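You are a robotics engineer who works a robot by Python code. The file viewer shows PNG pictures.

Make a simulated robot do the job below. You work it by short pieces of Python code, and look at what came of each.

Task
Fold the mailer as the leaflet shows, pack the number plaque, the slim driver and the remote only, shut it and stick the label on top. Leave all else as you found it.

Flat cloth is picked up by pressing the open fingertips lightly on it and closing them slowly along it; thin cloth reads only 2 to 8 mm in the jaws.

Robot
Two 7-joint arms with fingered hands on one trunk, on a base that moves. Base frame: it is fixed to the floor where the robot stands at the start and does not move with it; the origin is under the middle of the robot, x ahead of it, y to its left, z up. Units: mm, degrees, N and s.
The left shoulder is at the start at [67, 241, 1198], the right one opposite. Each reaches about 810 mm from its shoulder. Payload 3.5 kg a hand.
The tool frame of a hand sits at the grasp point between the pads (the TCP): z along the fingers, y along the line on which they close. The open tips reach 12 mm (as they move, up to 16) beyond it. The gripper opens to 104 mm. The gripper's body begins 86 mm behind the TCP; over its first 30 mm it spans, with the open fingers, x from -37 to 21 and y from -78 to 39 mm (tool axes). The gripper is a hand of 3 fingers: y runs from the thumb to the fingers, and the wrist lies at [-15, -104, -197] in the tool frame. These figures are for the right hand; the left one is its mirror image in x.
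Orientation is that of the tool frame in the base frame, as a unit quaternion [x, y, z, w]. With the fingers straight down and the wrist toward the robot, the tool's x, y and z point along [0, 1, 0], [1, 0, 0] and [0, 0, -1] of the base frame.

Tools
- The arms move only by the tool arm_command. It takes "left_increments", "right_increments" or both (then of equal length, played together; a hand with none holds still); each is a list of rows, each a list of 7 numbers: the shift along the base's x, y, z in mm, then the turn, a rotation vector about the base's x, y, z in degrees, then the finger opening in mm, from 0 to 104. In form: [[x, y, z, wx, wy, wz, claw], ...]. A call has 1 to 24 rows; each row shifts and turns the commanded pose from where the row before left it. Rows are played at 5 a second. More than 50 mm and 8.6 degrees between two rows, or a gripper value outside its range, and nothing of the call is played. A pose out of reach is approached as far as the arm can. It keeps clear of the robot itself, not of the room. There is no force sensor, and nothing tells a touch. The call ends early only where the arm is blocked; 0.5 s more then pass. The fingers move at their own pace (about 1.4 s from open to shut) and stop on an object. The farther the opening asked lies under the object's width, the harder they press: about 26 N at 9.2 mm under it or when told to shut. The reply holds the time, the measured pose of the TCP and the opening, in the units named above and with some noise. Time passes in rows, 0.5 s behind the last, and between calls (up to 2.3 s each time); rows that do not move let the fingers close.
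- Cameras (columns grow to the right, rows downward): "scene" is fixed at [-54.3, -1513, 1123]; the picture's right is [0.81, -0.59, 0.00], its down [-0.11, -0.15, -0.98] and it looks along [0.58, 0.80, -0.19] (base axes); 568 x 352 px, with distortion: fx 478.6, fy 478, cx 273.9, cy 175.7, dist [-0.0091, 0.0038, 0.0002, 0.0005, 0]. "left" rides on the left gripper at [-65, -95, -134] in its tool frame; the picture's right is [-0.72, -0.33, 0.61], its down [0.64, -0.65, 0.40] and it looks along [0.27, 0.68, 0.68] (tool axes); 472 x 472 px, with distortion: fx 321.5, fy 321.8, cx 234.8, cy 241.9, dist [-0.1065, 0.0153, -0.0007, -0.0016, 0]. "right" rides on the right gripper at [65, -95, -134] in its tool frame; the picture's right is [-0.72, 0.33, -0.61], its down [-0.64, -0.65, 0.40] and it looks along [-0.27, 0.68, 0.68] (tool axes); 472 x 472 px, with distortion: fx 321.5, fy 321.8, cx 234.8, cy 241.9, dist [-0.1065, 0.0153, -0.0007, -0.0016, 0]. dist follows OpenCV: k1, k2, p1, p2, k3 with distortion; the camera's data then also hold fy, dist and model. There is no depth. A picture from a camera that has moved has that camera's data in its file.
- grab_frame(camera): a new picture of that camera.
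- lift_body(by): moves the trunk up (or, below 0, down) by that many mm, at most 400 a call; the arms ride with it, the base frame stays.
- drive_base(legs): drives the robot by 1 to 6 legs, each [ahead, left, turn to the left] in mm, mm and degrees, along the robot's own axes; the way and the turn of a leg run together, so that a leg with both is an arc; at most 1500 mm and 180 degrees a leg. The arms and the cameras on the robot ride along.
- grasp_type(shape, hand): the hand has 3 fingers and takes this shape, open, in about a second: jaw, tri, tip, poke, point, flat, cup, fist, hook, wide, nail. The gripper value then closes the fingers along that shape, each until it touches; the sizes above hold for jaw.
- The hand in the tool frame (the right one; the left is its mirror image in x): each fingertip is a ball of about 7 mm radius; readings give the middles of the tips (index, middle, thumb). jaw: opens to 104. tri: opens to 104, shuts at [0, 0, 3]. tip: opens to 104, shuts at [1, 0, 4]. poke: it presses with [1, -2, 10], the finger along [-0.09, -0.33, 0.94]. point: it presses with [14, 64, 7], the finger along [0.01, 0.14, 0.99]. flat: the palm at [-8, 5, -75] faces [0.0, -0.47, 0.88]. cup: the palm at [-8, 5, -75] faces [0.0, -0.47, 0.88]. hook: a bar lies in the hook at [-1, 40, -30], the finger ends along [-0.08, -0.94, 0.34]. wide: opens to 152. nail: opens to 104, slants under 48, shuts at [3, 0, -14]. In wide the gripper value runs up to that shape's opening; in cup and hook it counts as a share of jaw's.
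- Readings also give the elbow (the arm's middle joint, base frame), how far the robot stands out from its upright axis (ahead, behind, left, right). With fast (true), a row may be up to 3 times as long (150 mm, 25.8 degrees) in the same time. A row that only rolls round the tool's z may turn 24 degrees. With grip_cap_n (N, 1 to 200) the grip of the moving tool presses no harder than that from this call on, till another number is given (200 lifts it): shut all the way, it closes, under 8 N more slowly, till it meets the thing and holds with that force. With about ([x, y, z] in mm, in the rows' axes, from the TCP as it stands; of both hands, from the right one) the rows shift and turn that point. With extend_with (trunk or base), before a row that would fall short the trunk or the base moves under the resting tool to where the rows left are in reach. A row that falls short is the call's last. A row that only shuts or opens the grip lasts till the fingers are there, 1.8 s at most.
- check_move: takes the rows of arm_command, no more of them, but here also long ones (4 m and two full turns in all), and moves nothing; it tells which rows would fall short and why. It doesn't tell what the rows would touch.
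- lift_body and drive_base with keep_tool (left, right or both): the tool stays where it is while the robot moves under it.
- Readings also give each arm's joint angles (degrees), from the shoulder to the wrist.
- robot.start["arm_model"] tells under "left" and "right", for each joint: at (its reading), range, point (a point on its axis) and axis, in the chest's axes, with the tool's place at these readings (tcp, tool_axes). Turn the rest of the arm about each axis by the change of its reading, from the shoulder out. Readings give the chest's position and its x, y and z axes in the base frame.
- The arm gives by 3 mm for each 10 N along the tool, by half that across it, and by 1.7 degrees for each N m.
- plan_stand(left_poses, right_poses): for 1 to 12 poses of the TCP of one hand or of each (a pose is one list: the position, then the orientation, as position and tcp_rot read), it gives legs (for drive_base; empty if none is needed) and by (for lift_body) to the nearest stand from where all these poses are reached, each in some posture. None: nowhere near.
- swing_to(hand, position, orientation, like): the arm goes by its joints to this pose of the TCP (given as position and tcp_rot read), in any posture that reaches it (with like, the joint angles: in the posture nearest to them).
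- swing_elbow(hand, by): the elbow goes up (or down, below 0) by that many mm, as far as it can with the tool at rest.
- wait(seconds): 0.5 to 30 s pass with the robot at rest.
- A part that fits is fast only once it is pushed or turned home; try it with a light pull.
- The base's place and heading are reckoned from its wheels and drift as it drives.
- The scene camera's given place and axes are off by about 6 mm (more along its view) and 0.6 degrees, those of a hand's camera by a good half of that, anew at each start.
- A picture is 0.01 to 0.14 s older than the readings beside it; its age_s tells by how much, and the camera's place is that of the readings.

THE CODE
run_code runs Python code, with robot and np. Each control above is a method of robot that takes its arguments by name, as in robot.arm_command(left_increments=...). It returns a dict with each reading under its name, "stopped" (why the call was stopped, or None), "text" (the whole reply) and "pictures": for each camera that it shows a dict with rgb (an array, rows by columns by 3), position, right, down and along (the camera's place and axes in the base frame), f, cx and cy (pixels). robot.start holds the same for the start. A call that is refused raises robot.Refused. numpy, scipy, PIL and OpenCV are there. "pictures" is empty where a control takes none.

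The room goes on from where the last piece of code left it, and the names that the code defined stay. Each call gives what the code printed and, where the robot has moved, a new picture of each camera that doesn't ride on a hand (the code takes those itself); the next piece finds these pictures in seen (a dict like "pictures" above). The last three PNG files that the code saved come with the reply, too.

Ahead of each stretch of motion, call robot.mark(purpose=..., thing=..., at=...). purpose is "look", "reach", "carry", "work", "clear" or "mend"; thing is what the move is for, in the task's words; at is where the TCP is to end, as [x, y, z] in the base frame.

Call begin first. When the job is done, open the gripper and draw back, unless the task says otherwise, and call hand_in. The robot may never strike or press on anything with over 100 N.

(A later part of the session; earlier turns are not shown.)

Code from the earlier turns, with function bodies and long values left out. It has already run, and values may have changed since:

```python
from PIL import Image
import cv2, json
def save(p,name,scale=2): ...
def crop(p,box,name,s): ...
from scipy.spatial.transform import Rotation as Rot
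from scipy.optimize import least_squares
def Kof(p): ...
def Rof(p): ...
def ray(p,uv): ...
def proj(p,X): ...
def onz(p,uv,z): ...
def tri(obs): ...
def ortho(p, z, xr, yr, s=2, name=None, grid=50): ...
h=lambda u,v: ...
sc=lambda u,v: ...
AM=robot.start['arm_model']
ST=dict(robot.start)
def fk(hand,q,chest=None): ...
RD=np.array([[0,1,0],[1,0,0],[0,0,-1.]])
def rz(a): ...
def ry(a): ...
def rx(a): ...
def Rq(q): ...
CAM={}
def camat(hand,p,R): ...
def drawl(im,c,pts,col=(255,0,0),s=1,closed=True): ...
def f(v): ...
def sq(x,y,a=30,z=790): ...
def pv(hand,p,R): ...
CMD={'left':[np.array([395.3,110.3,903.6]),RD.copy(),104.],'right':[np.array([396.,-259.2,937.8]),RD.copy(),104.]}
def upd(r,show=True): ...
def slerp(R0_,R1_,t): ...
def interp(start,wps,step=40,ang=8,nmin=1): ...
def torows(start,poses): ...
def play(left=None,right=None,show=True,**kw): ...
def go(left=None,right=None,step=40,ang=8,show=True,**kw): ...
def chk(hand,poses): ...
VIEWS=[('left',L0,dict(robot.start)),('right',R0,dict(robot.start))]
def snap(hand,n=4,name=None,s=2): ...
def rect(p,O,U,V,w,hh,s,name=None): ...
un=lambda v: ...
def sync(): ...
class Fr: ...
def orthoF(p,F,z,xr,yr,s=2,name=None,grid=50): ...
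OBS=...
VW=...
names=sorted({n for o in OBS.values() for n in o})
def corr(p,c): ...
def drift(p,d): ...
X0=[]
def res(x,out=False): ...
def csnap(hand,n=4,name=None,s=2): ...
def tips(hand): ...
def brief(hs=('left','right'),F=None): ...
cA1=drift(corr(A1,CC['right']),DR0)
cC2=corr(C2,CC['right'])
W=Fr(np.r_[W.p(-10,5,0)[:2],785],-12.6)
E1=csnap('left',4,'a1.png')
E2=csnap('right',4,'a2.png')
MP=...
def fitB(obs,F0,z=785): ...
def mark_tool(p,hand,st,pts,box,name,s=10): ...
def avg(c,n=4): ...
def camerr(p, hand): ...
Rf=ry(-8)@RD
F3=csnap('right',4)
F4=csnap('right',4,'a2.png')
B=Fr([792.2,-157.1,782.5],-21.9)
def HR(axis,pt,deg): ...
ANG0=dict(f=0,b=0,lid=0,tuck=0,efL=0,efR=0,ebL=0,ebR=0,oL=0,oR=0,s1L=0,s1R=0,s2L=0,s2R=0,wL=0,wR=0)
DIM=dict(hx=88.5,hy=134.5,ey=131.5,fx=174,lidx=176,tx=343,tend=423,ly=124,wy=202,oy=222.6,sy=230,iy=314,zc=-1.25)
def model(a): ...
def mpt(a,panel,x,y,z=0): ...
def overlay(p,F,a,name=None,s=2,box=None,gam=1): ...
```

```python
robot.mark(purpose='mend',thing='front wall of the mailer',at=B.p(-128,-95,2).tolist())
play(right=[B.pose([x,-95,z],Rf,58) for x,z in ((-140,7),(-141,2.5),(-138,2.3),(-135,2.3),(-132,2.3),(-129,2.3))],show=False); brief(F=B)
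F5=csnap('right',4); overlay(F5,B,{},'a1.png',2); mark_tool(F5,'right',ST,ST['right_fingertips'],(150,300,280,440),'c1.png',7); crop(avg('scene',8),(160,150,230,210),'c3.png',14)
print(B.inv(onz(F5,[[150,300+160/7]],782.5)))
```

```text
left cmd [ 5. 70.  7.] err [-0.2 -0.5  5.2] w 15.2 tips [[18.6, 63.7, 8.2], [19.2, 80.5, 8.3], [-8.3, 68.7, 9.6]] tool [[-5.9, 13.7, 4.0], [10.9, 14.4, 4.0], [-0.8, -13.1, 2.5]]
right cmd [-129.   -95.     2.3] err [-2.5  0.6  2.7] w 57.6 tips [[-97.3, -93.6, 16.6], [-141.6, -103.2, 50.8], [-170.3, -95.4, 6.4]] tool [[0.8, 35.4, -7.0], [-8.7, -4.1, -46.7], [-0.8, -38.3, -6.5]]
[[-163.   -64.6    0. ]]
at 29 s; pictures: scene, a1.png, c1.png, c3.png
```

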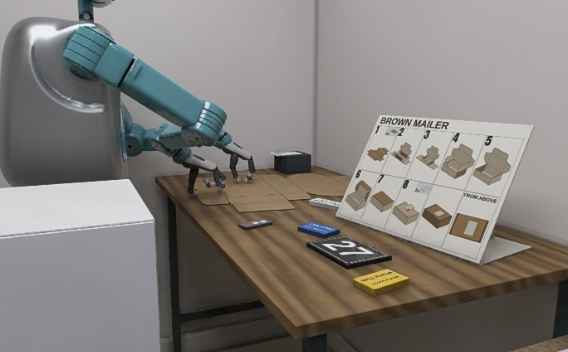

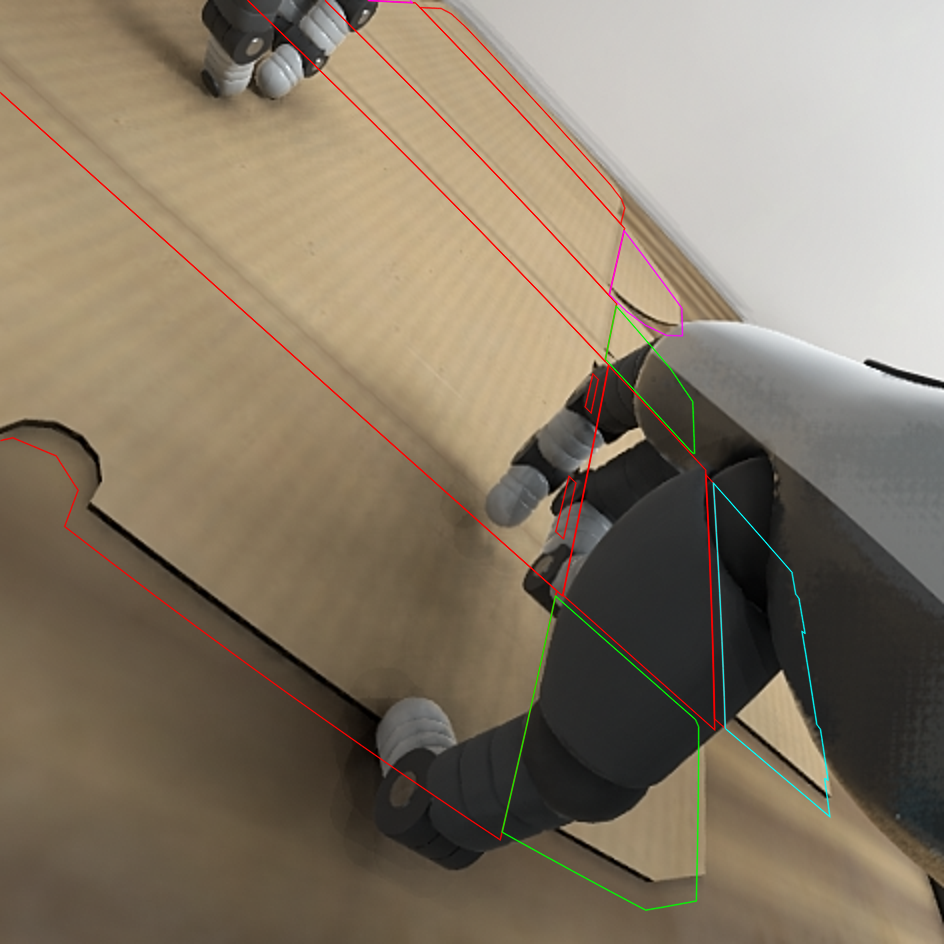

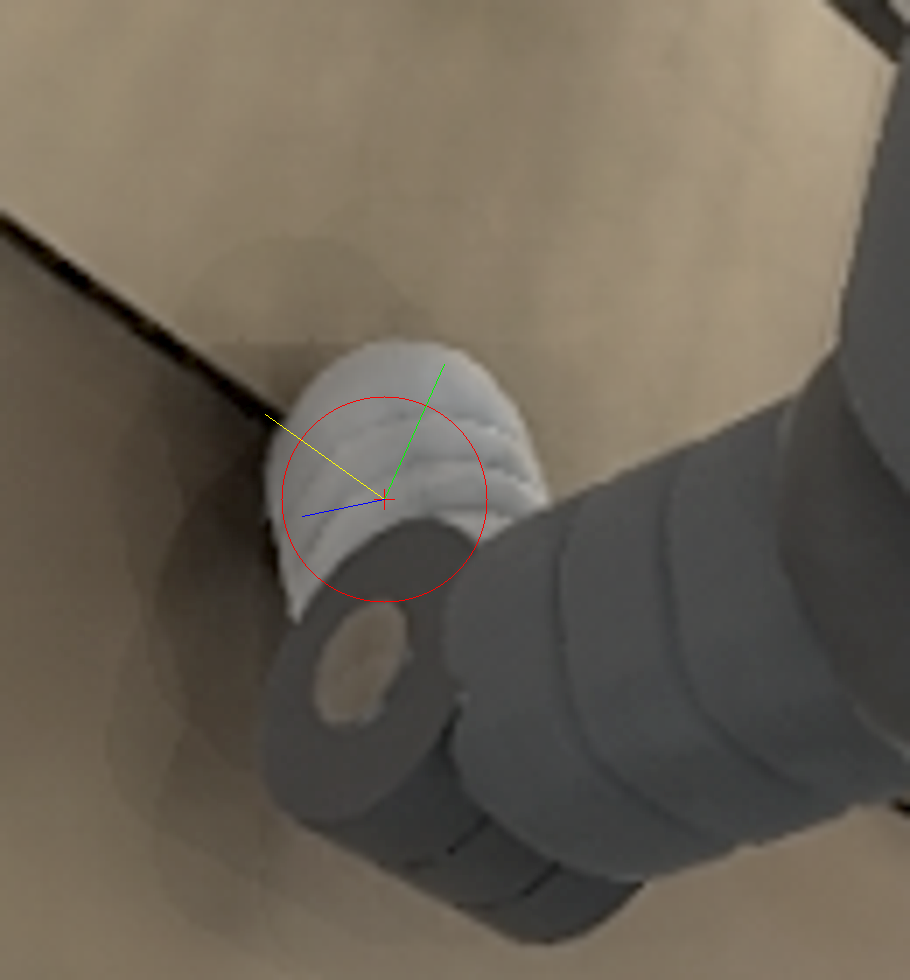

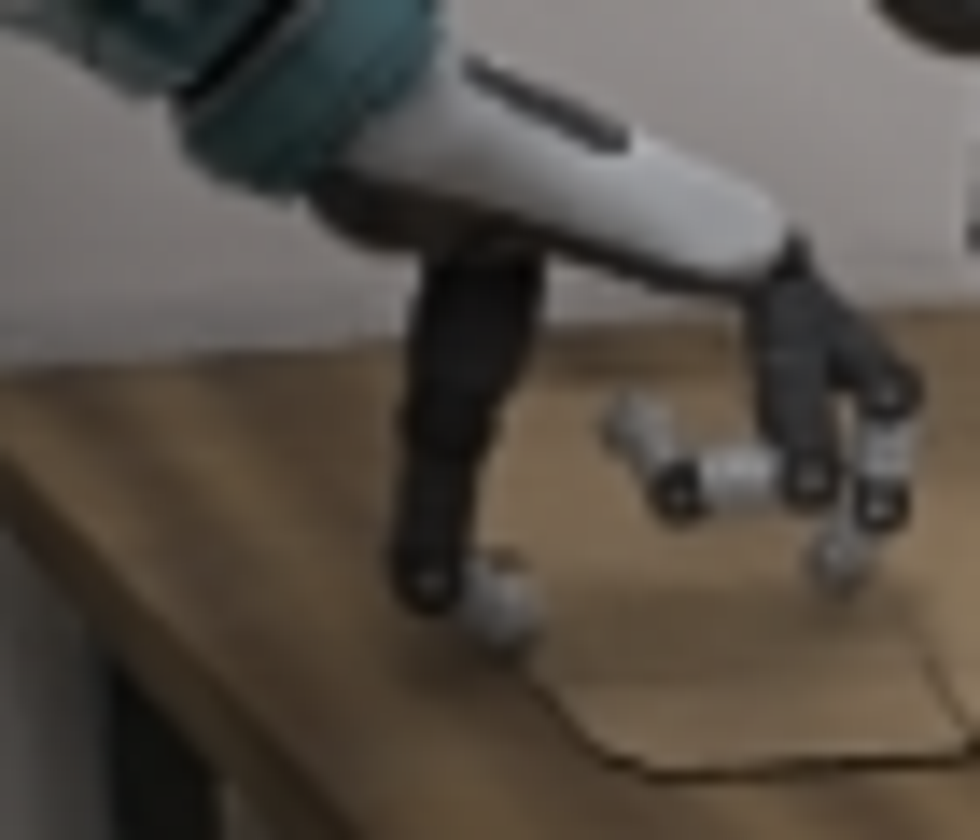

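```python
play(right=[B.pose([x,-95,z],Rf,58) for x,z in ((-129,5),(-129,8),(-128.5,12),(-128,17))],show=False); brief(F=B)
F6=csnap('right',4); overlay(F6,B,{},'a1.png',2); crop(avg('scene',8),(160,150,230,210),'c3.png',14)
```

```text
left cmd [ 5. 70.  7.] err [ 1.5 -0.8  5.8] w 13.5 tips [[20.3, 63.4, 8.9], [20.9, 80.2, 8.9], [-7.7, 69.4, 9.5]] tool [[-5.9, 13.7, 4.0], [10.9, 14.4, 4.0], [0.2, -14.3, 3.2]]
right cmd [-128.  -95.   17.] err [0.2 0.9 0. ] w 57.5 tips [[-93.8, -93.2, 28.9], [-138.4, -102.8, 62.6], [-165.4, -94.2, 19.6]] tool [[0.8, 35.4, -7.0], [-8.7, -4.1, -46.7], [-0.1, -36.8, -7.9]]
at 30 s; pictures: scene, a1.png, c3.png
```

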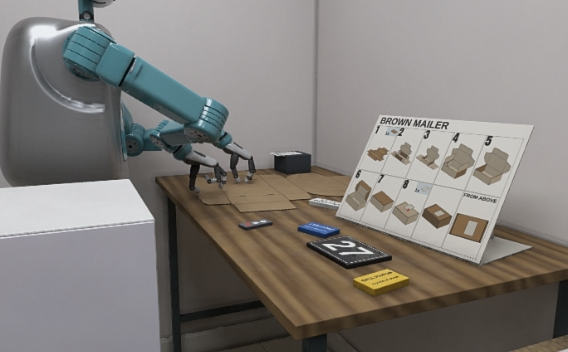

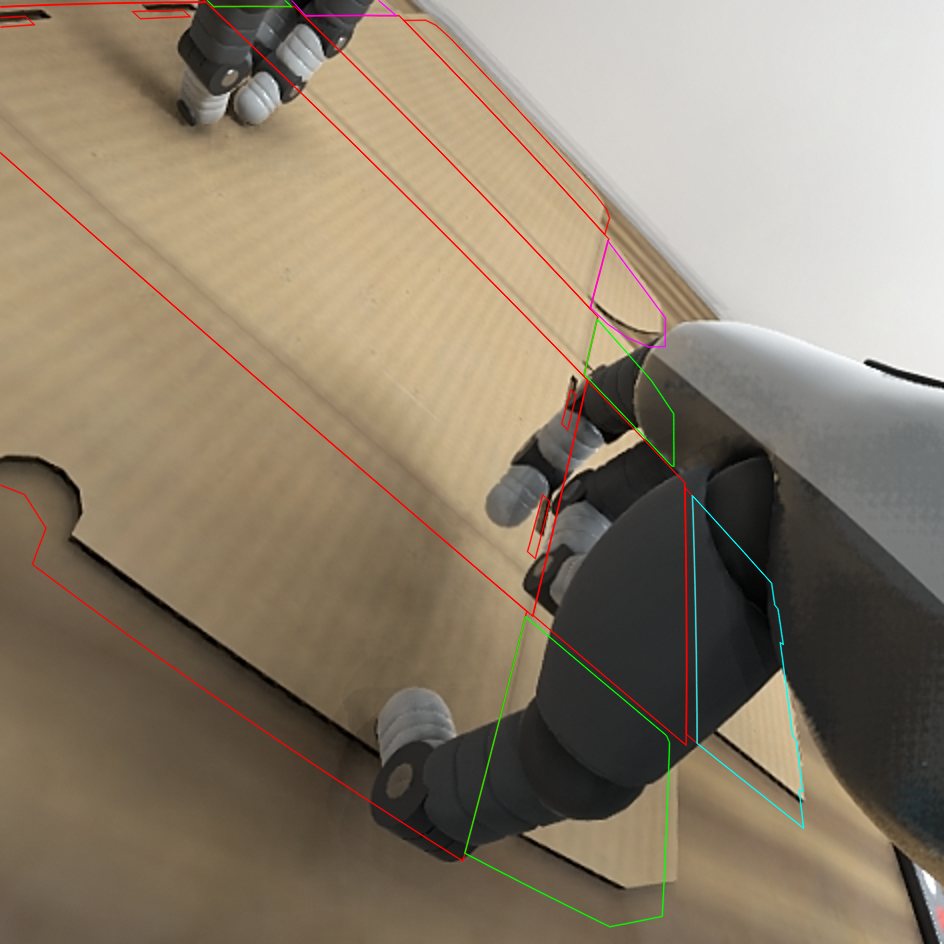

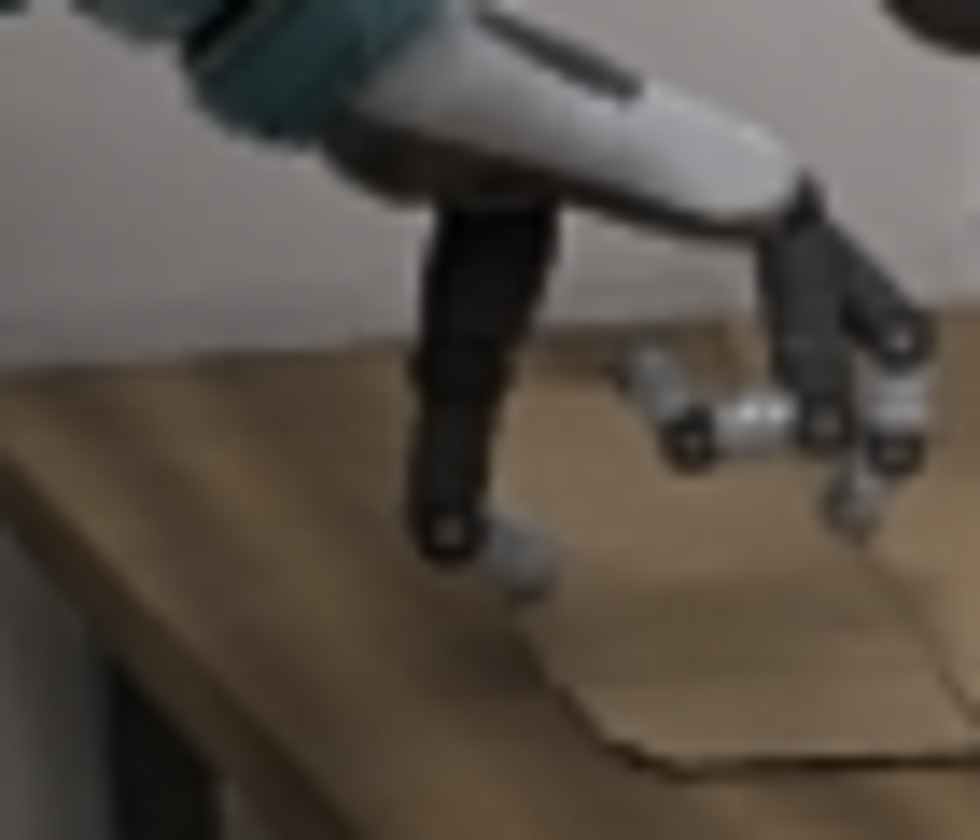

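```python
F7=csnap('left',4,'a1.png')
MP.update(nR=(-174,-11.5),eRf2=(-168,-188))
B=fitB([(F6,dict(nR=(78,536),eRf2=(622,886),eRf1=(677,878),iRf=(802,799),wR0=(596,303)))],B,782.5)
overlay(F7,B,{},'a2.png')
for p,us in ((cC2,[(239,364),(246,420),(385,437)]),(cA1,[(238,195),(246,238),(352,274)])):
    print(W.inv(onz(p,[h(*u) for u in us],780)))
print(W.inv(B.o))
```

```text
fit [ 803.2 -165.1  -21.6] res [[1.4, -2.7], [0.9, -0.8], [0.6, 2.9], [-0.8, -1.3], [-2.1, 2.0]]
[[ 387.3 -608.8   -5. ]
 [ 344.7 -625.8   -5. ]
 [ 397.2 -728.    -5. ]]
[[ 382.  -607.7   -5. ]
 [ 344.7 -627.1   -5. ]
 [ 393.8 -727.2   -5. ]]
[ 262.  -338.2   -2.5]
at 30 s; pictures: a1.png, a2.png
```

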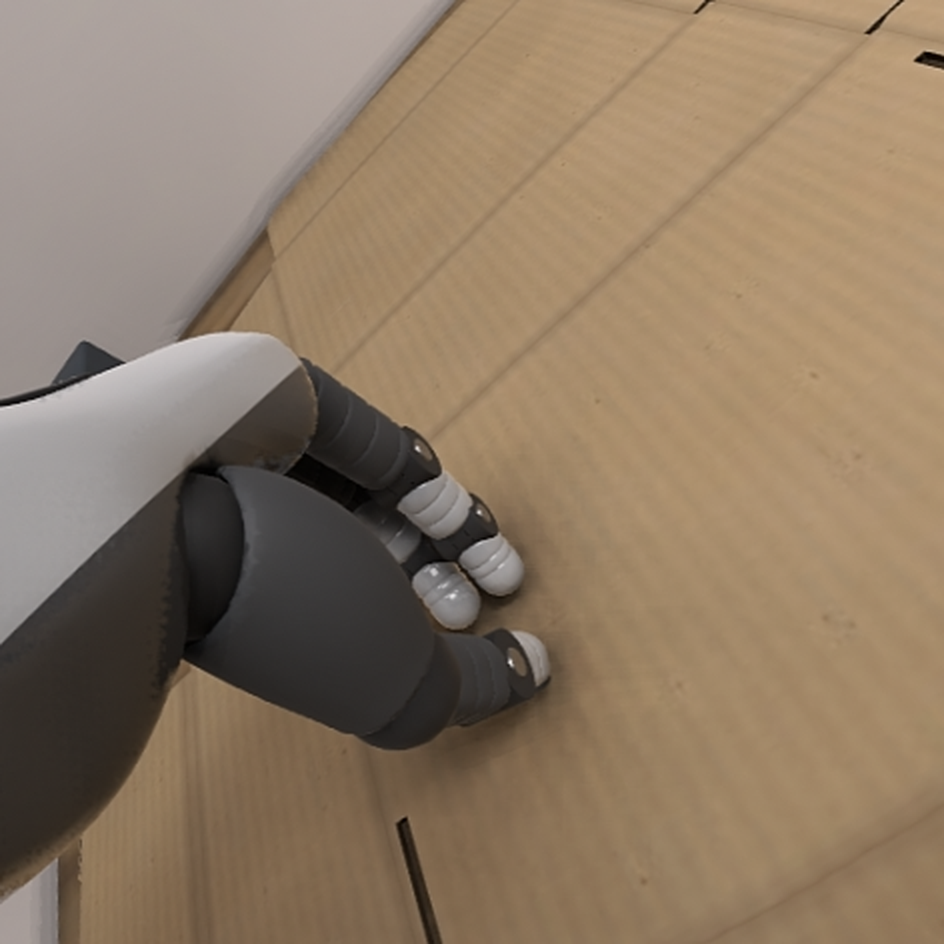

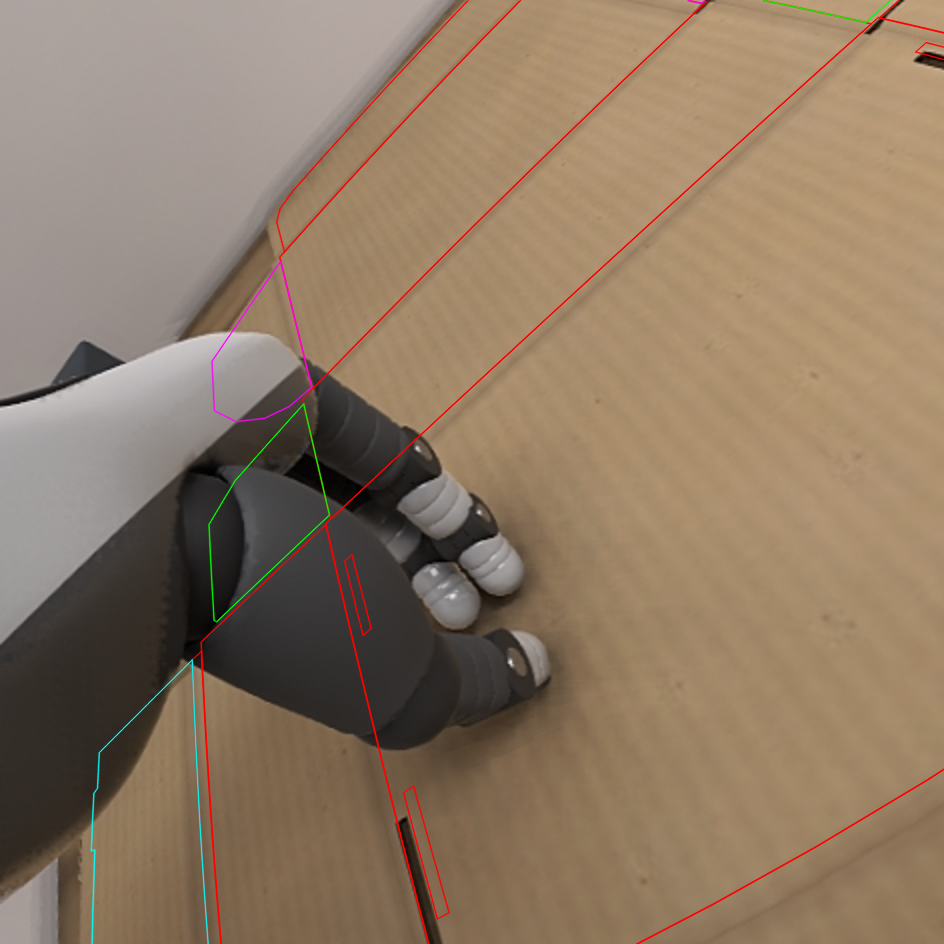

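```python
RAW=lambda p:VIEWS[p['id']][1]
OBS['E1']=dict(sRb=(697,145),sRf=(849,289),cRb=(659,95),cLf=(220,795)); OBS['E2']=dict(sRf=(228,288),sRb=(396,214),cRb=(454,201),cRf=(122,356),iRf=(597,819),wR0=(518,157),wR1=(637,236),eRf1=(144,824),wR2=(660,220),eRb0=(575,335),eRb1=(611,293))
OBS['F6']=dict(nR=(78,536),eRf2=(622,886),eRf1=(677,878),iRf=(802,799),wR0=(596,303),sLb=(170,7))
OBS['F7']=dict(cRb=(868,31),wR0=(697,12))
VW.update(E1=('left',RAW(E1),2),E2=('right',RAW(E2),2),F6=('right',RAW(F6),3),F7=('left',RAW(F7),3))
def res(x,out=False):
    cl,cr,z=x[:6],x[6:12],x[12]; D=x[13:22].reshape(3,3); pv_=x[22:22+6*len(VW)].reshape(-1,6); pts=x[22+6*len(VW):].reshape(-1,2); r=[]
    for i,(v,(hd,p,ep)) in enumerate(VW.items()):
        q=corr(corr(p,cl if hd=='left' else cr),pv_[i])
        if ep!=1: q=drift(q,D[{0:0,2:1,3:2}[ep]])
        ns=list(OBS[v]); Xs=np.array([np.r_[pts[names.index(n)],z] for n in ns])
        e=proj(q,Xs)-np.array([h(*OBS[v][n]) for n in ns]); r.append(e.ravel()/.5)
        if out: print(v,np.abs(e).max().round(2),pv_[i][:3])
    r+= [cl[:3]/2.,cr[:3]/2.,cl[3:]/.35,cr[3:]/.35,D[0]/[5,5,.5],D[1]/[5,5,.4],D[2]/[30,30,3],(pv_/[.7,.7,.7,.1,.1,.1]).ravel(),[(z-782.5)/.5]]
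    return np.concatenate(r)
x0=np.r_[np.zeros(12),782.5,np.zeros(9+6*len(VW)),np.ravel(X0)]
s=least_squares(res,x0,loss='soft_l1'); x=s.x; res(x,True)
with np.printoptions(precision=2): print(x[:22])
PT=dict(zip(names,np.c_[x[22+6*len(VW):].reshape(-1,2),np.full(len(names),x[12])]))
CC={'left':x[:6].copy(),'right':x[6:12].copy()}; DR0=x[13:16].copy()
o=(PT['cLf']+PT['cRf']+PT['cLb']+PT['cRb'])/4; dv=PT['cLf']+PT['cLb']+PT['sLf']+PT['sLb']-PT['cRf']-PT['cRb']-PT['sRf']-PT['sRb']
B0=Fr([o[0],o[1],782.5],np.degrees(np.arctan2(dv[1],dv[0]))-90); print(B0.o,B0.yaw)
print({n:B0.inv(PT[n])[:2].round(1).tolist() for n in names})
d=x[19:22]; B=Fr(rz(-d[2])@(B0.o-[d[0],d[1],0]),B0.yaw-d[2]); print(B.o,B.yaw)
```

```text
L0 1.01 [ 0.  -0.4 -0.2]
R0 1.03 [-0.1 -0.7 -0.4]
A1 0.76 [0.2 0.2 0.2]
B1 0.54 [0.  0.4 0. ]
C2 0.45 [-0.3  0.6 -0. ]
D1 0.86 [0.2 0.1 0.1]
D2 0.53 [ 0.2 -0.3  0.9]
E1 0.14 [-0.   0.3  0.1]
E2 1.22 [0.2 0.1 0.1]
F6 2.91 [-0.1  0.2 -0.4]
F7 0.57 [-0.3 -0.4  0. ]
[ -0.88   0.08   1.2    0.17   0.3    0.45   0.25   1.23   1.82  -0.07   0.28   0.36 782.62   2.12  -1.37  -0.09   0.67   0.04   0.04  -4.57  13.09  -0.73]
[ 794.7 -157.1  782.5] -22.01195319202796
{'cLb': [87.6, 131.7], 'cLf': [-88.2, 132.8], 'cRb': [88.8, -132.2], 'cRf': [-88.1, -132.3], 'eLf1': [-156.7, 212.2], 'eLf2': [-168.5, 186.4], 'eRb0': [93.1, -212.6], 'eRb1': [155.5, -212.9], 'eRf1': [-156.0, -213.8], 'eRf2': [-168.4, -189.4], 'fL': [-174.1, 129.3], 'fR': [-174.0, -132.6], 'iLf': [-80.5, 314.0], 'iRb': [78.7, -315.0], 'iRf': [-80.6, -314.7], 'nL': [-174.6, 10.1], 'nR': [-174.6, -13.1], 'oRb': [87.7, -223.1], 'sLb': [45.8, 128.2], 'sLf': [-45.1, 127.9], 'sRb': [45.7, -127.8], 'sRf': [-46.3, -128.1], 'wR0': [176.8, -124.5], 'wR1': [247.4, -201.3], 'wR2': [306.8, -202.4]}
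[ 801.4 -160.1  782.5] -21.284802107928424
at 30 s; pictures: none, as the robot has not moved
```

```python
W=Fr(np.r_[W.o[:2],782.5],-12.6)
def tp(F,pt,R,c,tool,*a):
    # pose that puts the tool-frame point 'tool' at pt (frame F)
    return (F.p(np.array(pt,float)-R@np.array(tool,float)),F.R@R,c)+a
robot.mark(purpose='reach',thing='mailer',at=B.p(-80,80,10).tolist())
TH=np.array([0.5,-62,2.]); Rth=ry(-12)@RD
go(left=[(CMD['left'][0]+[0,0,20],CMD['left'][1],14),B.pose([-80,85,38],RD,14)],right=[tp(B,[-120,-120,35],Rth,85,TH),tp(B,[-20,-160,22],Rth,104,TH)],step=35,show=False)
r=robot.grasp_type(shape='point',hand='left'); upd(r,False); print(r['left_fingertips'],r['left_gripper_width'],r['right_fingertips']); 
brief(F=B); G1=csnap('left',4,'a1.png'); G2=csnap('right',4,'a2.png')
```

```text
[[-13.0, 63.3, 1.7], [11.0, -7.1, -52.5], [-22.6, 39.5, -22.9]] 0.0 [[-0.3, 58.1, 2.3], [-8.7, -4.1, -46.7], [0.0, -59.7, 2.6]]
left cmd [-80.  85.  38.] err [-0.7 -1.   0.5] w 0.0 tips [[-17.4, 71.1, 37.0], [-88.0, 95.0, 91.0], [-41.2, 61.5, 61.5]] tool [[-13.0, 63.3, 1.7], [11.0, -7.1, -52.5], [-22.6, 39.5, -22.9]]
right cmd [  40.2 -160.5   36.8] err [-0.2  0.3 -2.9] w 96.8 tips [[97.3, -160.6, 43.7], [26.3, -169.1, 78.7], [-17.9, -160.1, 19.0]] tool [[-0.3, 58.1, 2.3], [-8.7, -4.1, -46.7], [0.0, -59.7, 2.6]]
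at 40 s; pictures: scene, a1.png, a2.png
```

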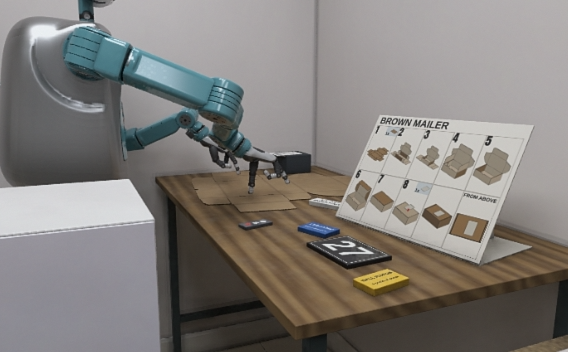

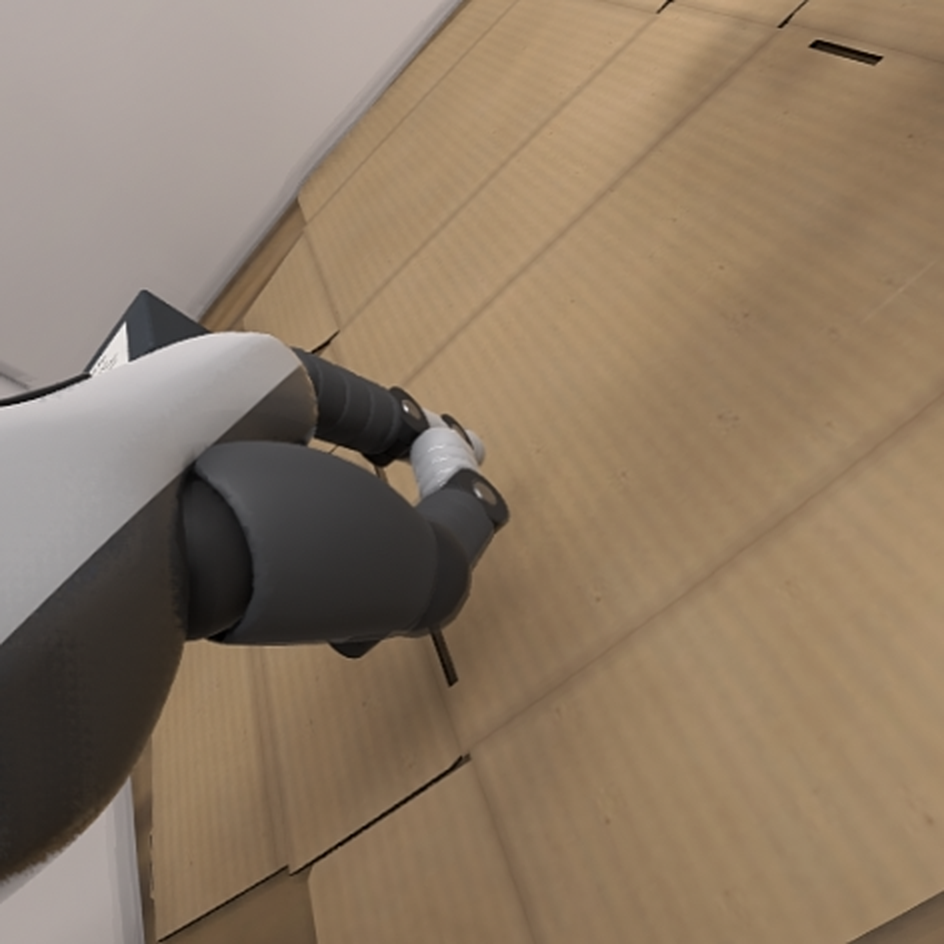

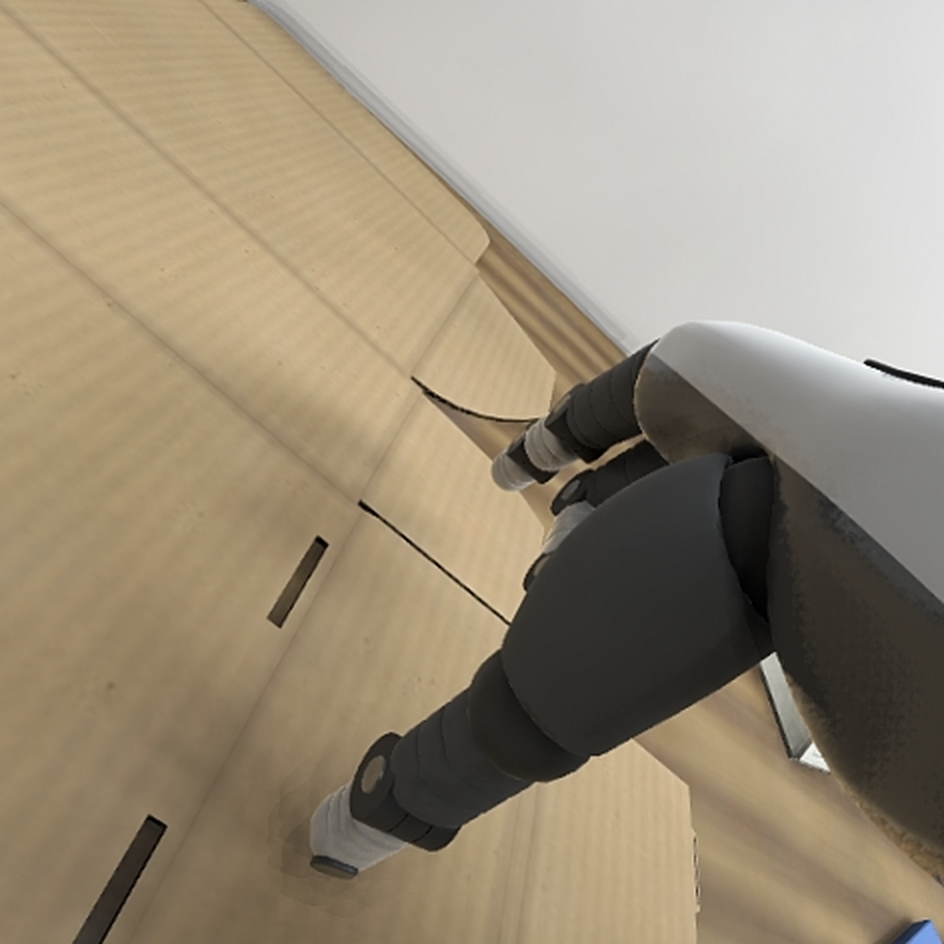

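```python
PL=np.array([-13.,63.3,1.7]); TH=np.array([0,-59.7,2.6]); CMD['left'][2]=104
pl=np.array([-18,72,0.]); pr=np.array([-18,-160,0.])
play(left=[tp(B,pl+[0,0,z],RD,104,PL) for z in (25,15,10)],right=[tp(B,pr+[0,0,z],Rth,104,TH) for z in (19,15,12)],show=False); brief(F=B)
play(left=[tp(B,pl+[0,0,z],RD,104,PL) for z in (6,3.5)],right=[tp(B,pr+[0,0,z],Rth,104,TH) for z in (8,5.5)],show=False); brief(F=B)
```

```text
left cmd [-81.3  85.   11.7] err [ 0.1 -1.4  0.7] w 0.0 tips [[-19.4, 70.7, 12.6], [-87.7, 93.8, 69.8], [-50.6, 67.5, 39.5]] tool [[-13.0, 61.8, 0.0], [10.2, -6.3, -57.4], [-16.1, 30.6, -27.0]]
right cmd [  39.9 -160.    27. ] err [-0.3  0.5 -1.3] w 96.8 tips [[96.9, -160.0, 35.4], [26.0, -168.4, 70.5], [-18.3, -159.3, 10.9]] tool [[-0.3, 58.1, 2.3], [-8.7, -4.1, -46.7], [0.0, -59.7, 2.6]]
left cmd [-81.3  85.    5.2] err [ 1.2 -0.7  2.5] w 0.0 tips [[-18.2, 71.4, 8.0], [-86.6, 94.5, 65.1], [-49.6, 68.2, 34.8]] tool [[-13.0, 61.8, 0.0], [10.2, -6.3, -57.4], [-16.1, 30.6, -27.0]]
right cmd [  39.9 -160.    20.5] err [-0.8  1.3  0.3] w 96.8 tips [[96.4, -159.2, 30.4], [25.4, -167.7, 65.6], [-18.9, -158.4, 6.0]] tool [[-0.3, 58.1, 2.3], [-8.7, -4.1, -46.7], [0.0, -59.7, 2.6]]
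at 44 s; pictures: scene
```

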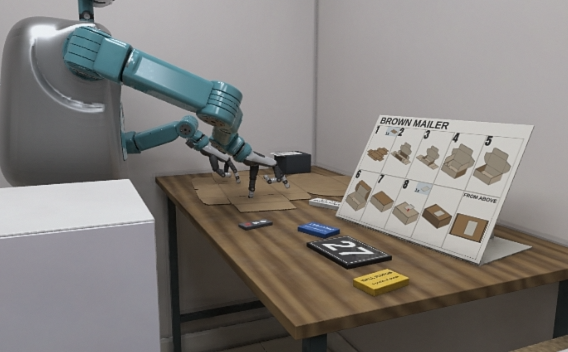

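```python
pl[2]=3.; pr[2]=4.
Bt=Fr(W.p(146,-388,0),-12.6); Bs=Fr(B.o,B.yaw)
def dragF(t): return Fr(Bs.o+(Bt.o-Bs.o)*t,Bs.yaw+(Bt.yaw-Bs.yaw)*t)
robot.mark(purpose='carry',thing='mailer',at=tp(Bt,pl,RD,104,PL)[0].tolist())
ts=[0,.03,.08,.14,.2]
play(left=[tp(dragF(t),pl,RD,104,PL) for t in ts],right=[tp(dragF(t),pr,Rth,104,TH) for t in ts],show=False); brief(F=dragF(.2))
G3=csnap('left',4); G4=csnap('right',4); overlay(G3,dragF(.2),{},'a1.png'); overlay(G4,dragF(.2),{},'a2.png');
```

```text
left cmd [-81.3  85.    4.7] err [ 0.7 -0.1  1.2] w 0.0 tips [[-18.0, 70.8, 6.0], [-86.9, 95.0, 63.3], [-50.1, 68.6, 32.9]] tool [[-13.8, 62.7, -0.1], [10.2, -6.3, -57.4], [-16.1, 30.6, -27.0]]
right cmd [  39.9 -160.    19. ] err [0.8 2.8 2.6] w 84.7 tips [[98.0, -157.8, 31.3], [27.0, -166.2, 66.4], [-10.9, -155.2, 8.8]] tool [[-0.3, 58.1, 2.3], [-8.7, -4.1, -46.7], [1.7, -53.1, 1.9]]
at 52 s; pictures: scene, a1.png, a2.png
```

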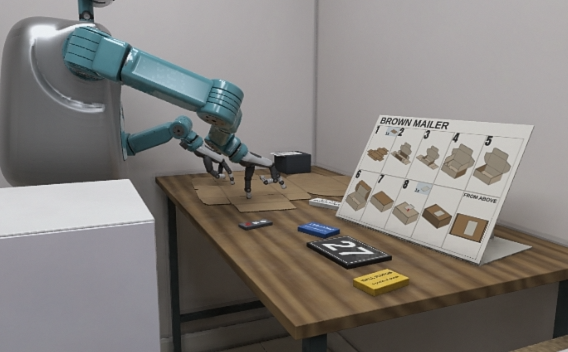

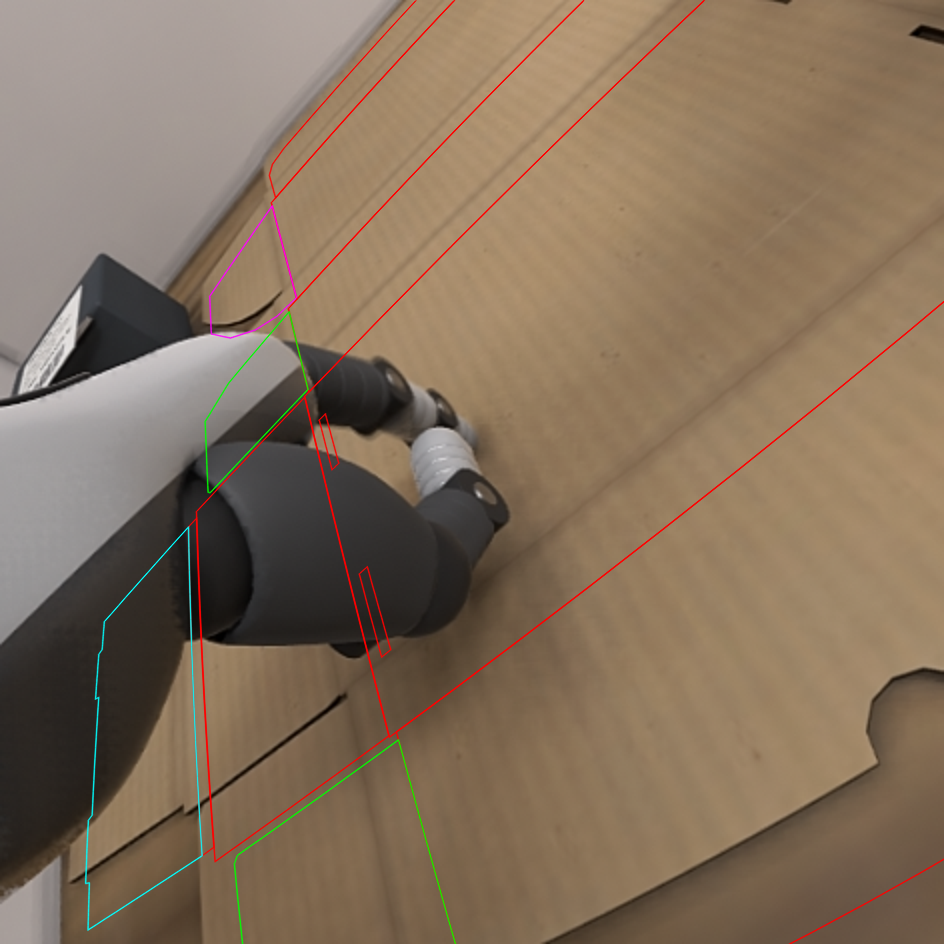

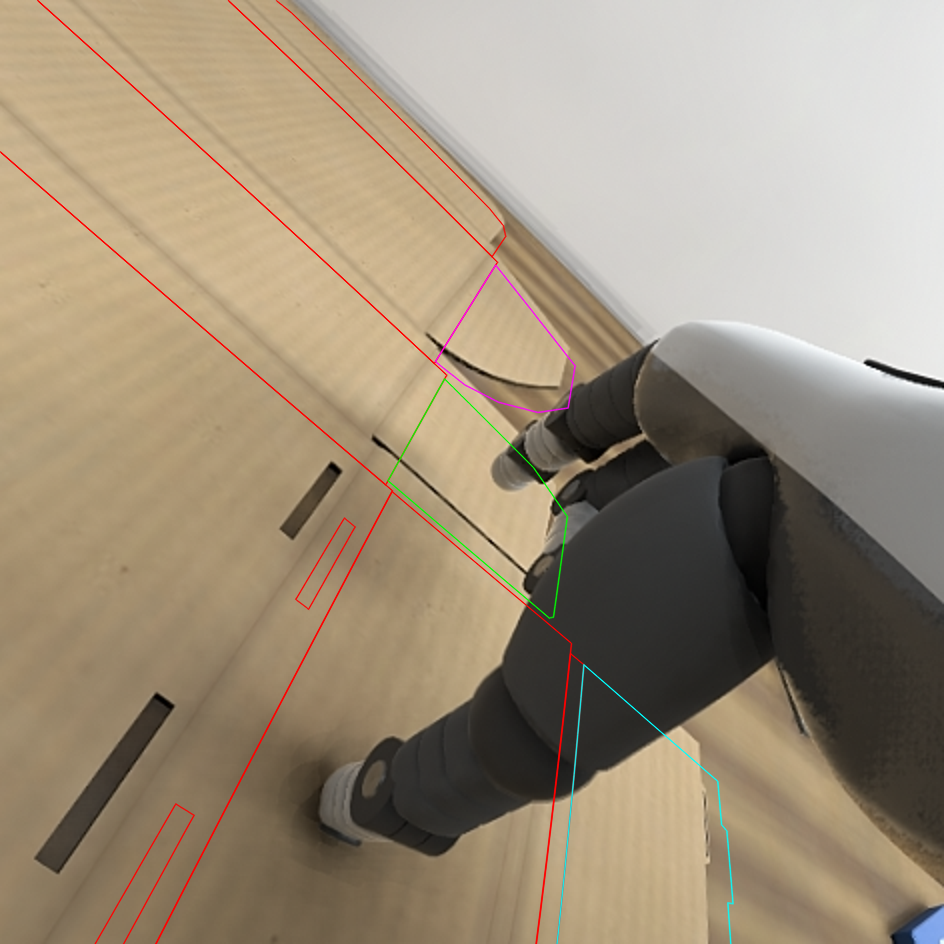

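```python
robot.mark(purpose='mend',thing='mailer',at=tp(B,[100,223,4],RD,104,PL)[0].tolist())
PL=np.array([-13.3,62.5,0.7])
up=lambda hd,dz,c=None:(CMD[hd][0]+[0,0,dz],CMD[hd][1],CMD[hd][2] if c is None else c)
Rth=ry(-16)@RD
go(left=[up('left',15),tp(B,[85,205,30],RD,104,PL),tp(B,[100,223,18],RD,104,PL)],right=[up('right',15),tp(B,[85,-212,30],Rth,104,TH),tp(B,[101,-224,18],Rth,104,TH)],step=35)
G5=csnap('left',4); G6=csnap('right',4); overlay(G5,B,{},'a1.png'); overlay(G6,B,{},'a2.png'); brief(F=B)
```

```text
t 54.9 stopped None base [242.3, -137.2, -12.6] chest [286.2, -148.9, 1199.5]
  left [922.1  44.5 799.6] err [-0.  -2.  -1.6] rot err [-0.1  0.2 -0.1] w 95.9 elbow [560.8, 169.8, 987.3] q [42.1, 27.6, -18.8, 68.5, 35.6, -59.9, -3.5]
  right [ 866.7 -426.3  819.3] err [-0.3 -0.3 -0.2] rot err [ 0.1 -0.2  0.1] w 92.0 elbow [502.0, -523.9, 1096.4] q [78.9, 20.1, -102.7, 68.2, 18.8, -53.0, 94.3]
left cmd [ 37.5 236.3  18.7] err [ 0.7 -1.9 -1.6] w 95.9 tips [[100.6, 221.9, 17.0], [32.0, 244.8, 74.5], [68.8, 218.4, 44.1]] tool [[-12.5, 62.4, 0.0], [10.2, -6.3, -57.4], [-16.1, 30.6, -27.0]]
right cmd [ 157.7 -224.    37. ] err [-0.2 -0.4 -0.2] w 92.0 tips [[213.9, -224.6, 50.8], [140.5, -233.3, 80.5], [101.8, -224.1, 17.8]] tool [[-0.3, 58.1, 2.3], [-8.7, -4.1, -46.7], [0.3, -58.8, 2.7]]
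at 60 s; pictures: scene, a1.png, a2.png
```

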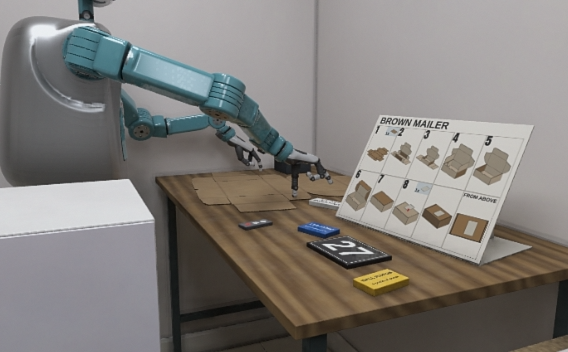

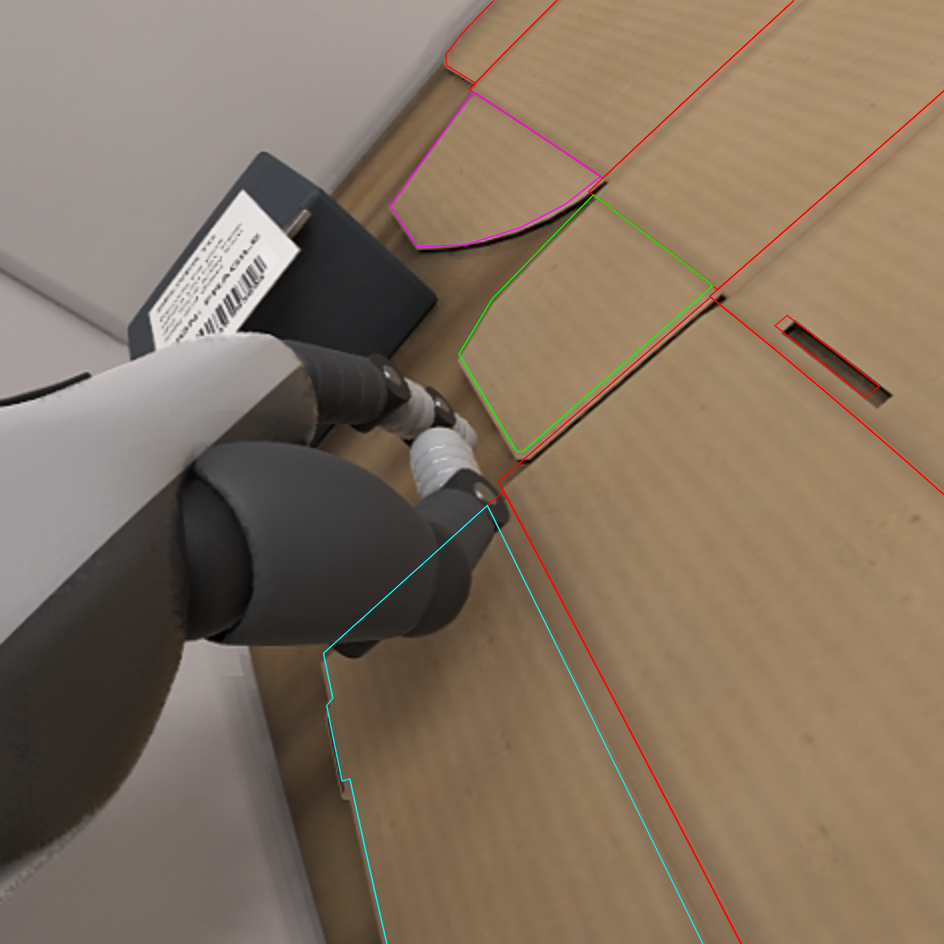

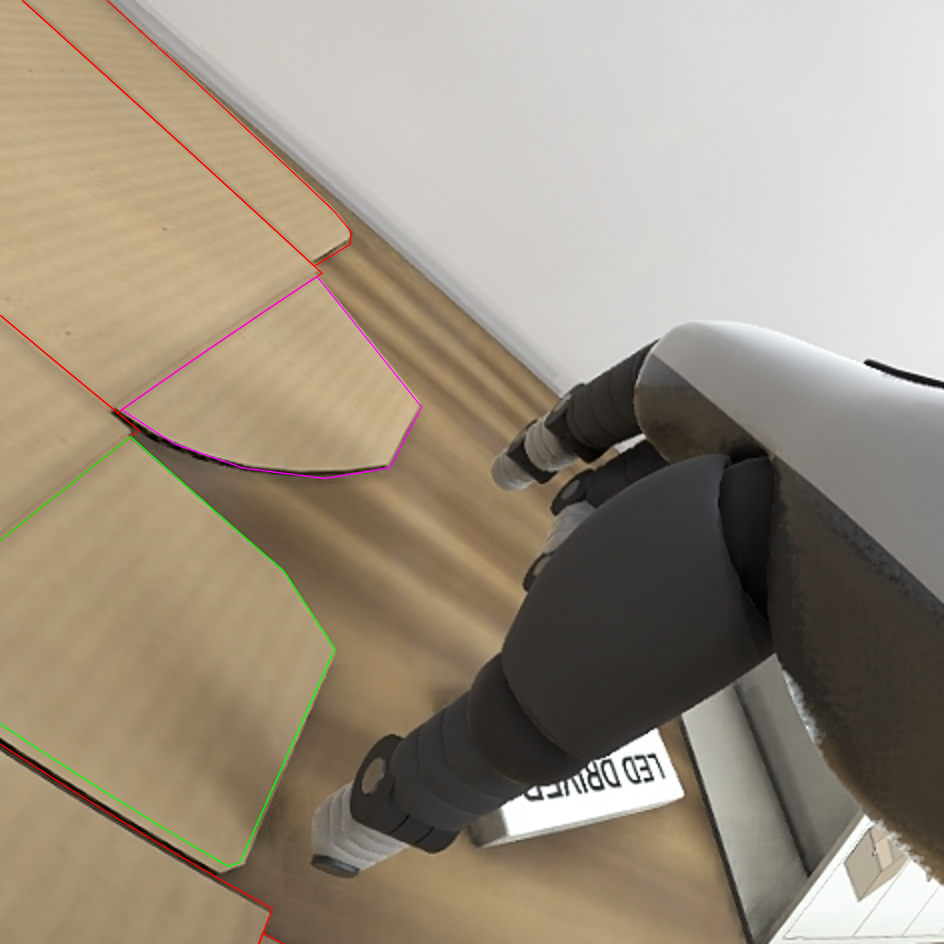

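```python
def chest(): return (np.array(ST['chest position'],float),np.array(ST['chest axes'],float).T)
def jac(hand,q,ch):
    m=AM[hand]; R=np.eye(3); t=np.zeros(3); ax=[];pp=[]
    for i in range(7):
        a=np.array(m['axis'][i],float); a/=np.linalg.norm(a); p=np.array(m['point'][i])
        pp.append(R@p+t); ax.append(R@a)
        Ri=cv2.Rodrigues(a*np.radians(q[i]-m['at'][i]))[0]; t=R@(p-Ri@p)+t; R=R@Ri
    c,C=ch; tcp=C@(R@np.array(m['tcp'])+t)+c; Rt=C@R@np.array(m['tool_axes']).T
    pp=np.array(pp)@C.T+c; ax=np.array(ax)@C.T
    return tcp,Rt,pp,np.vstack([np.cross(ax,tcp-pp).T,ax.T*200])
def ik(hand,q,p,R,ch=None,it=30):
    ch=ch or chest(); q=np.array(q,float); lim=np.array(AM[hand]['range'])
    for k in range(it):
        t,Rt,pp,J=jac(hand,q,ch); e=np.r_[p-t,Rot.from_matrix(R@Rt.T).as_rotvec()*200]
        if np.abs(e).max()<.05: break
        w=np.ones(7)
        for _ in range(3):
            dq=np.degrees(w*(J.T@np.linalg.solve((J*w)@J.T+25*np.eye(6),e)))
            bad=((q+dq<lim[:,0])&(dq<0))|((q+dq>lim[:,1])&(dq>0))
            if not bad.any(): break
            w[bad]=1e-3
        q=np.clip(q+dq*min(1,10/np.abs(dq).max()),lim[:,0],lim[:,1])
    return q,np.abs(e).max(),pp
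def sim(hand,poses,q=None,ch=None,every=3):
    q=np.array(ST[hand+'_joint angles'] if q is None else q,float)
    for i,(p,R,c) in enumerate(poses):
        q,e,pp=ik(hand,q,p,R,ch)
        if i%every==every-1 or i==len(poses)-1: print(hand[0],i,'e%.1f'%e,'q',q.round(0).astype(int),'elb',W.inv(pp[3]).round(0).astype(int),'wr',W.inv(pp[5]).round(0).astype(int),'tcp',W.inv(p).round(0).astype(int))
    return q
def circle(hand):
    t,R,pp,J=jac(hand,ST[hand+'_joint angles'],chest()); S,E,Wr=pp[1],pp[3],pp[5]; n=un(Wr-S)
    for a in range(-60,61,15): print(a,W.inv(S+Rot.from_rotvec(n*np.radians(a)).apply(E-S)),end='; ')
    print()
circle('left'); print(W.inv(ST['left_elbow']),W.inv(ST['right_elbow']))
# wall from the foot line seen by the left camera
print(W.inv(onz(G5,[h(250,655),h(320,944)],780)))
Bs=Fr(B.o,B.yaw)
pl=np.array([95,219.5,3.5]); pr=np.array([96,-220,3.5])
sim('left',[tp(dragF(t),pl,RD,104,PL) for t in np.linspace(0,1,9)]);sim('right',[tp(dragF(t),pr,Rth,104,TH) for t in np.linspace(0,1,9)]);
```

```text
-60 [ -20.  -199.   191.9]; -45 [ -32.6 -166.3  182.6]; -30 [ -42.1 -131.2  181.8]; -15 [-47.8 -96.2 189.7]; 0 [-49.2 -63.6 205.8]; 15 [-46.4 -35.7 228.9]; 30 [-39.4 -14.4 257.5]; 45 [-28.8  -1.1 289.6]; 60 [-15.3   3.3 323. ]; 
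[-47.7 -64.2 204.8] [  46.3 -754.   313.9]
[[419.8   3.5  -2.5]
 [302.3   6.7  -2.5]]
l 2 e0.0 q [ 32  30 -18  82  31 -62   5] elb [-89 -54 183] wr [187 -93 201] tcp [ 290 -120    4]
l 5 e0.0 q [ 21  31 -15  98  24 -66  16] elb [-138  -45  166] wr [ 131 -116  201] tcp [ 234 -137    4]
l 8 e0.0 q [ 10  31 -14 112  17 -71  24] elb [-185  -44  155] wr [  74 -140  201] tcp [ 179 -155    4]
r 2 e0.0 q [  77   24 -104   75   15  -54   97] elb [  40 -771  309] wr [ 202 -581  183] tcp [ 358 -583   22]
r 5 e0.0 q [  77   30 -105   85   12  -55   98] elb [  28 -804  312] wr [ 173 -602  183] tcp [ 328 -596   22]
r 8 e0.0 q [  77   36 -106   93    8  -55   98] elb [  13 -832  316] wr [ 144 -623  183] tcp [ 299 -608   22]
at 60 s; pictures: none, as the robot has not moved
```

```python
def elb(): print('elbows W',W.inv(ST['left_elbow']),W.inv(ST['right_elbow']))
r=robot.swing_elbow(hand='left',by=-30); upd(r); elb()
robot.mark(purpose='carry',thing='mailer',at=tp(Bt,pl,RD,104,PL)[0].tolist())
Lp=[tp(B,[99,222,9],RD,104,PL),tp(B,[98,221,4],RD,104,PL)]; Rp=[tp(B,[100,-223,9],Rth,104,TH),tp(B,[99,-222,4],Rth,104,TH)]
pl=np.array([94,218.5,3.8]); pr=np.array([95,-220,3.8])
ts=[0,.05,.12,.2,.3,.4]
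play(left=Lp+[tp(dragF(t),pl,RD,104,PL) for t in ts],right=Rp+[tp(dragF(t),pr,Rth,104,TH) for t in ts],show=False); brief(F=dragF(.4)); elb()
G3=csnap('left',2); G4=csnap('right',2); overlay(G3,dragF(.4),{},'a1.png'); overlay(G4,dragF(.4),{},'a2.png');
```

```text
t 63.6 stopped None base [242.3, -137.2, -12.6] chest [286.6, -149.0, 1197.9]
  left [922.3  44.6 799.6] err [ 0.2 -1.9 -1.6] rot err [-0.1  0.2 -0.1] w 95.9 elbow [551.8, 105.0, 963.3] q [40.4, 11.8, 7.0, 68.9, 18.9, -68.1, -20.5]
  right [ 866.8 -426.1  819.2] err [-0.2 -0.1 -0.3] rot err [ 0.1 -0.2  0.1] w 92.0 elbow [507.5, -523.9, 1097.0] q [79.1, 20.2, -102.7, 68.6, 18.9, -53.2, 94.3]
elbows W [ -42.3 -129.4  180.8] [  51.6 -752.8  314.5]
left cmd [ 31.5 231.8   4.5] err [0.7 0.6 1.8] w 0.2 tips [[96.0, 218.3, 6.4], [25.6, 242.6, 63.7], [62.7, 216.3, 33.5]] tool [[-14.1, 63.8, 0.2], [10.2, -6.3, -57.4], [-16.1, 30.6, -27.0]]
right cmd [ 151.7 -220.    22.8] err [ 1.   0.2 -2. ] w 94.1 tips [[209.1, -220.1, 34.6], [135.8, -228.6, 64.5], [95.5, -218.5, 3.1]] tool [[-0.3, 58.1, 2.3], [-8.7, -4.1, -46.7], [1.4, -59.8, 1.2]]
elbows W [-106.5 -125.2  140.7] [  36.2 -786.6  313.2]
at 69 s; pictures: scene, a1.png, a2.png
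```

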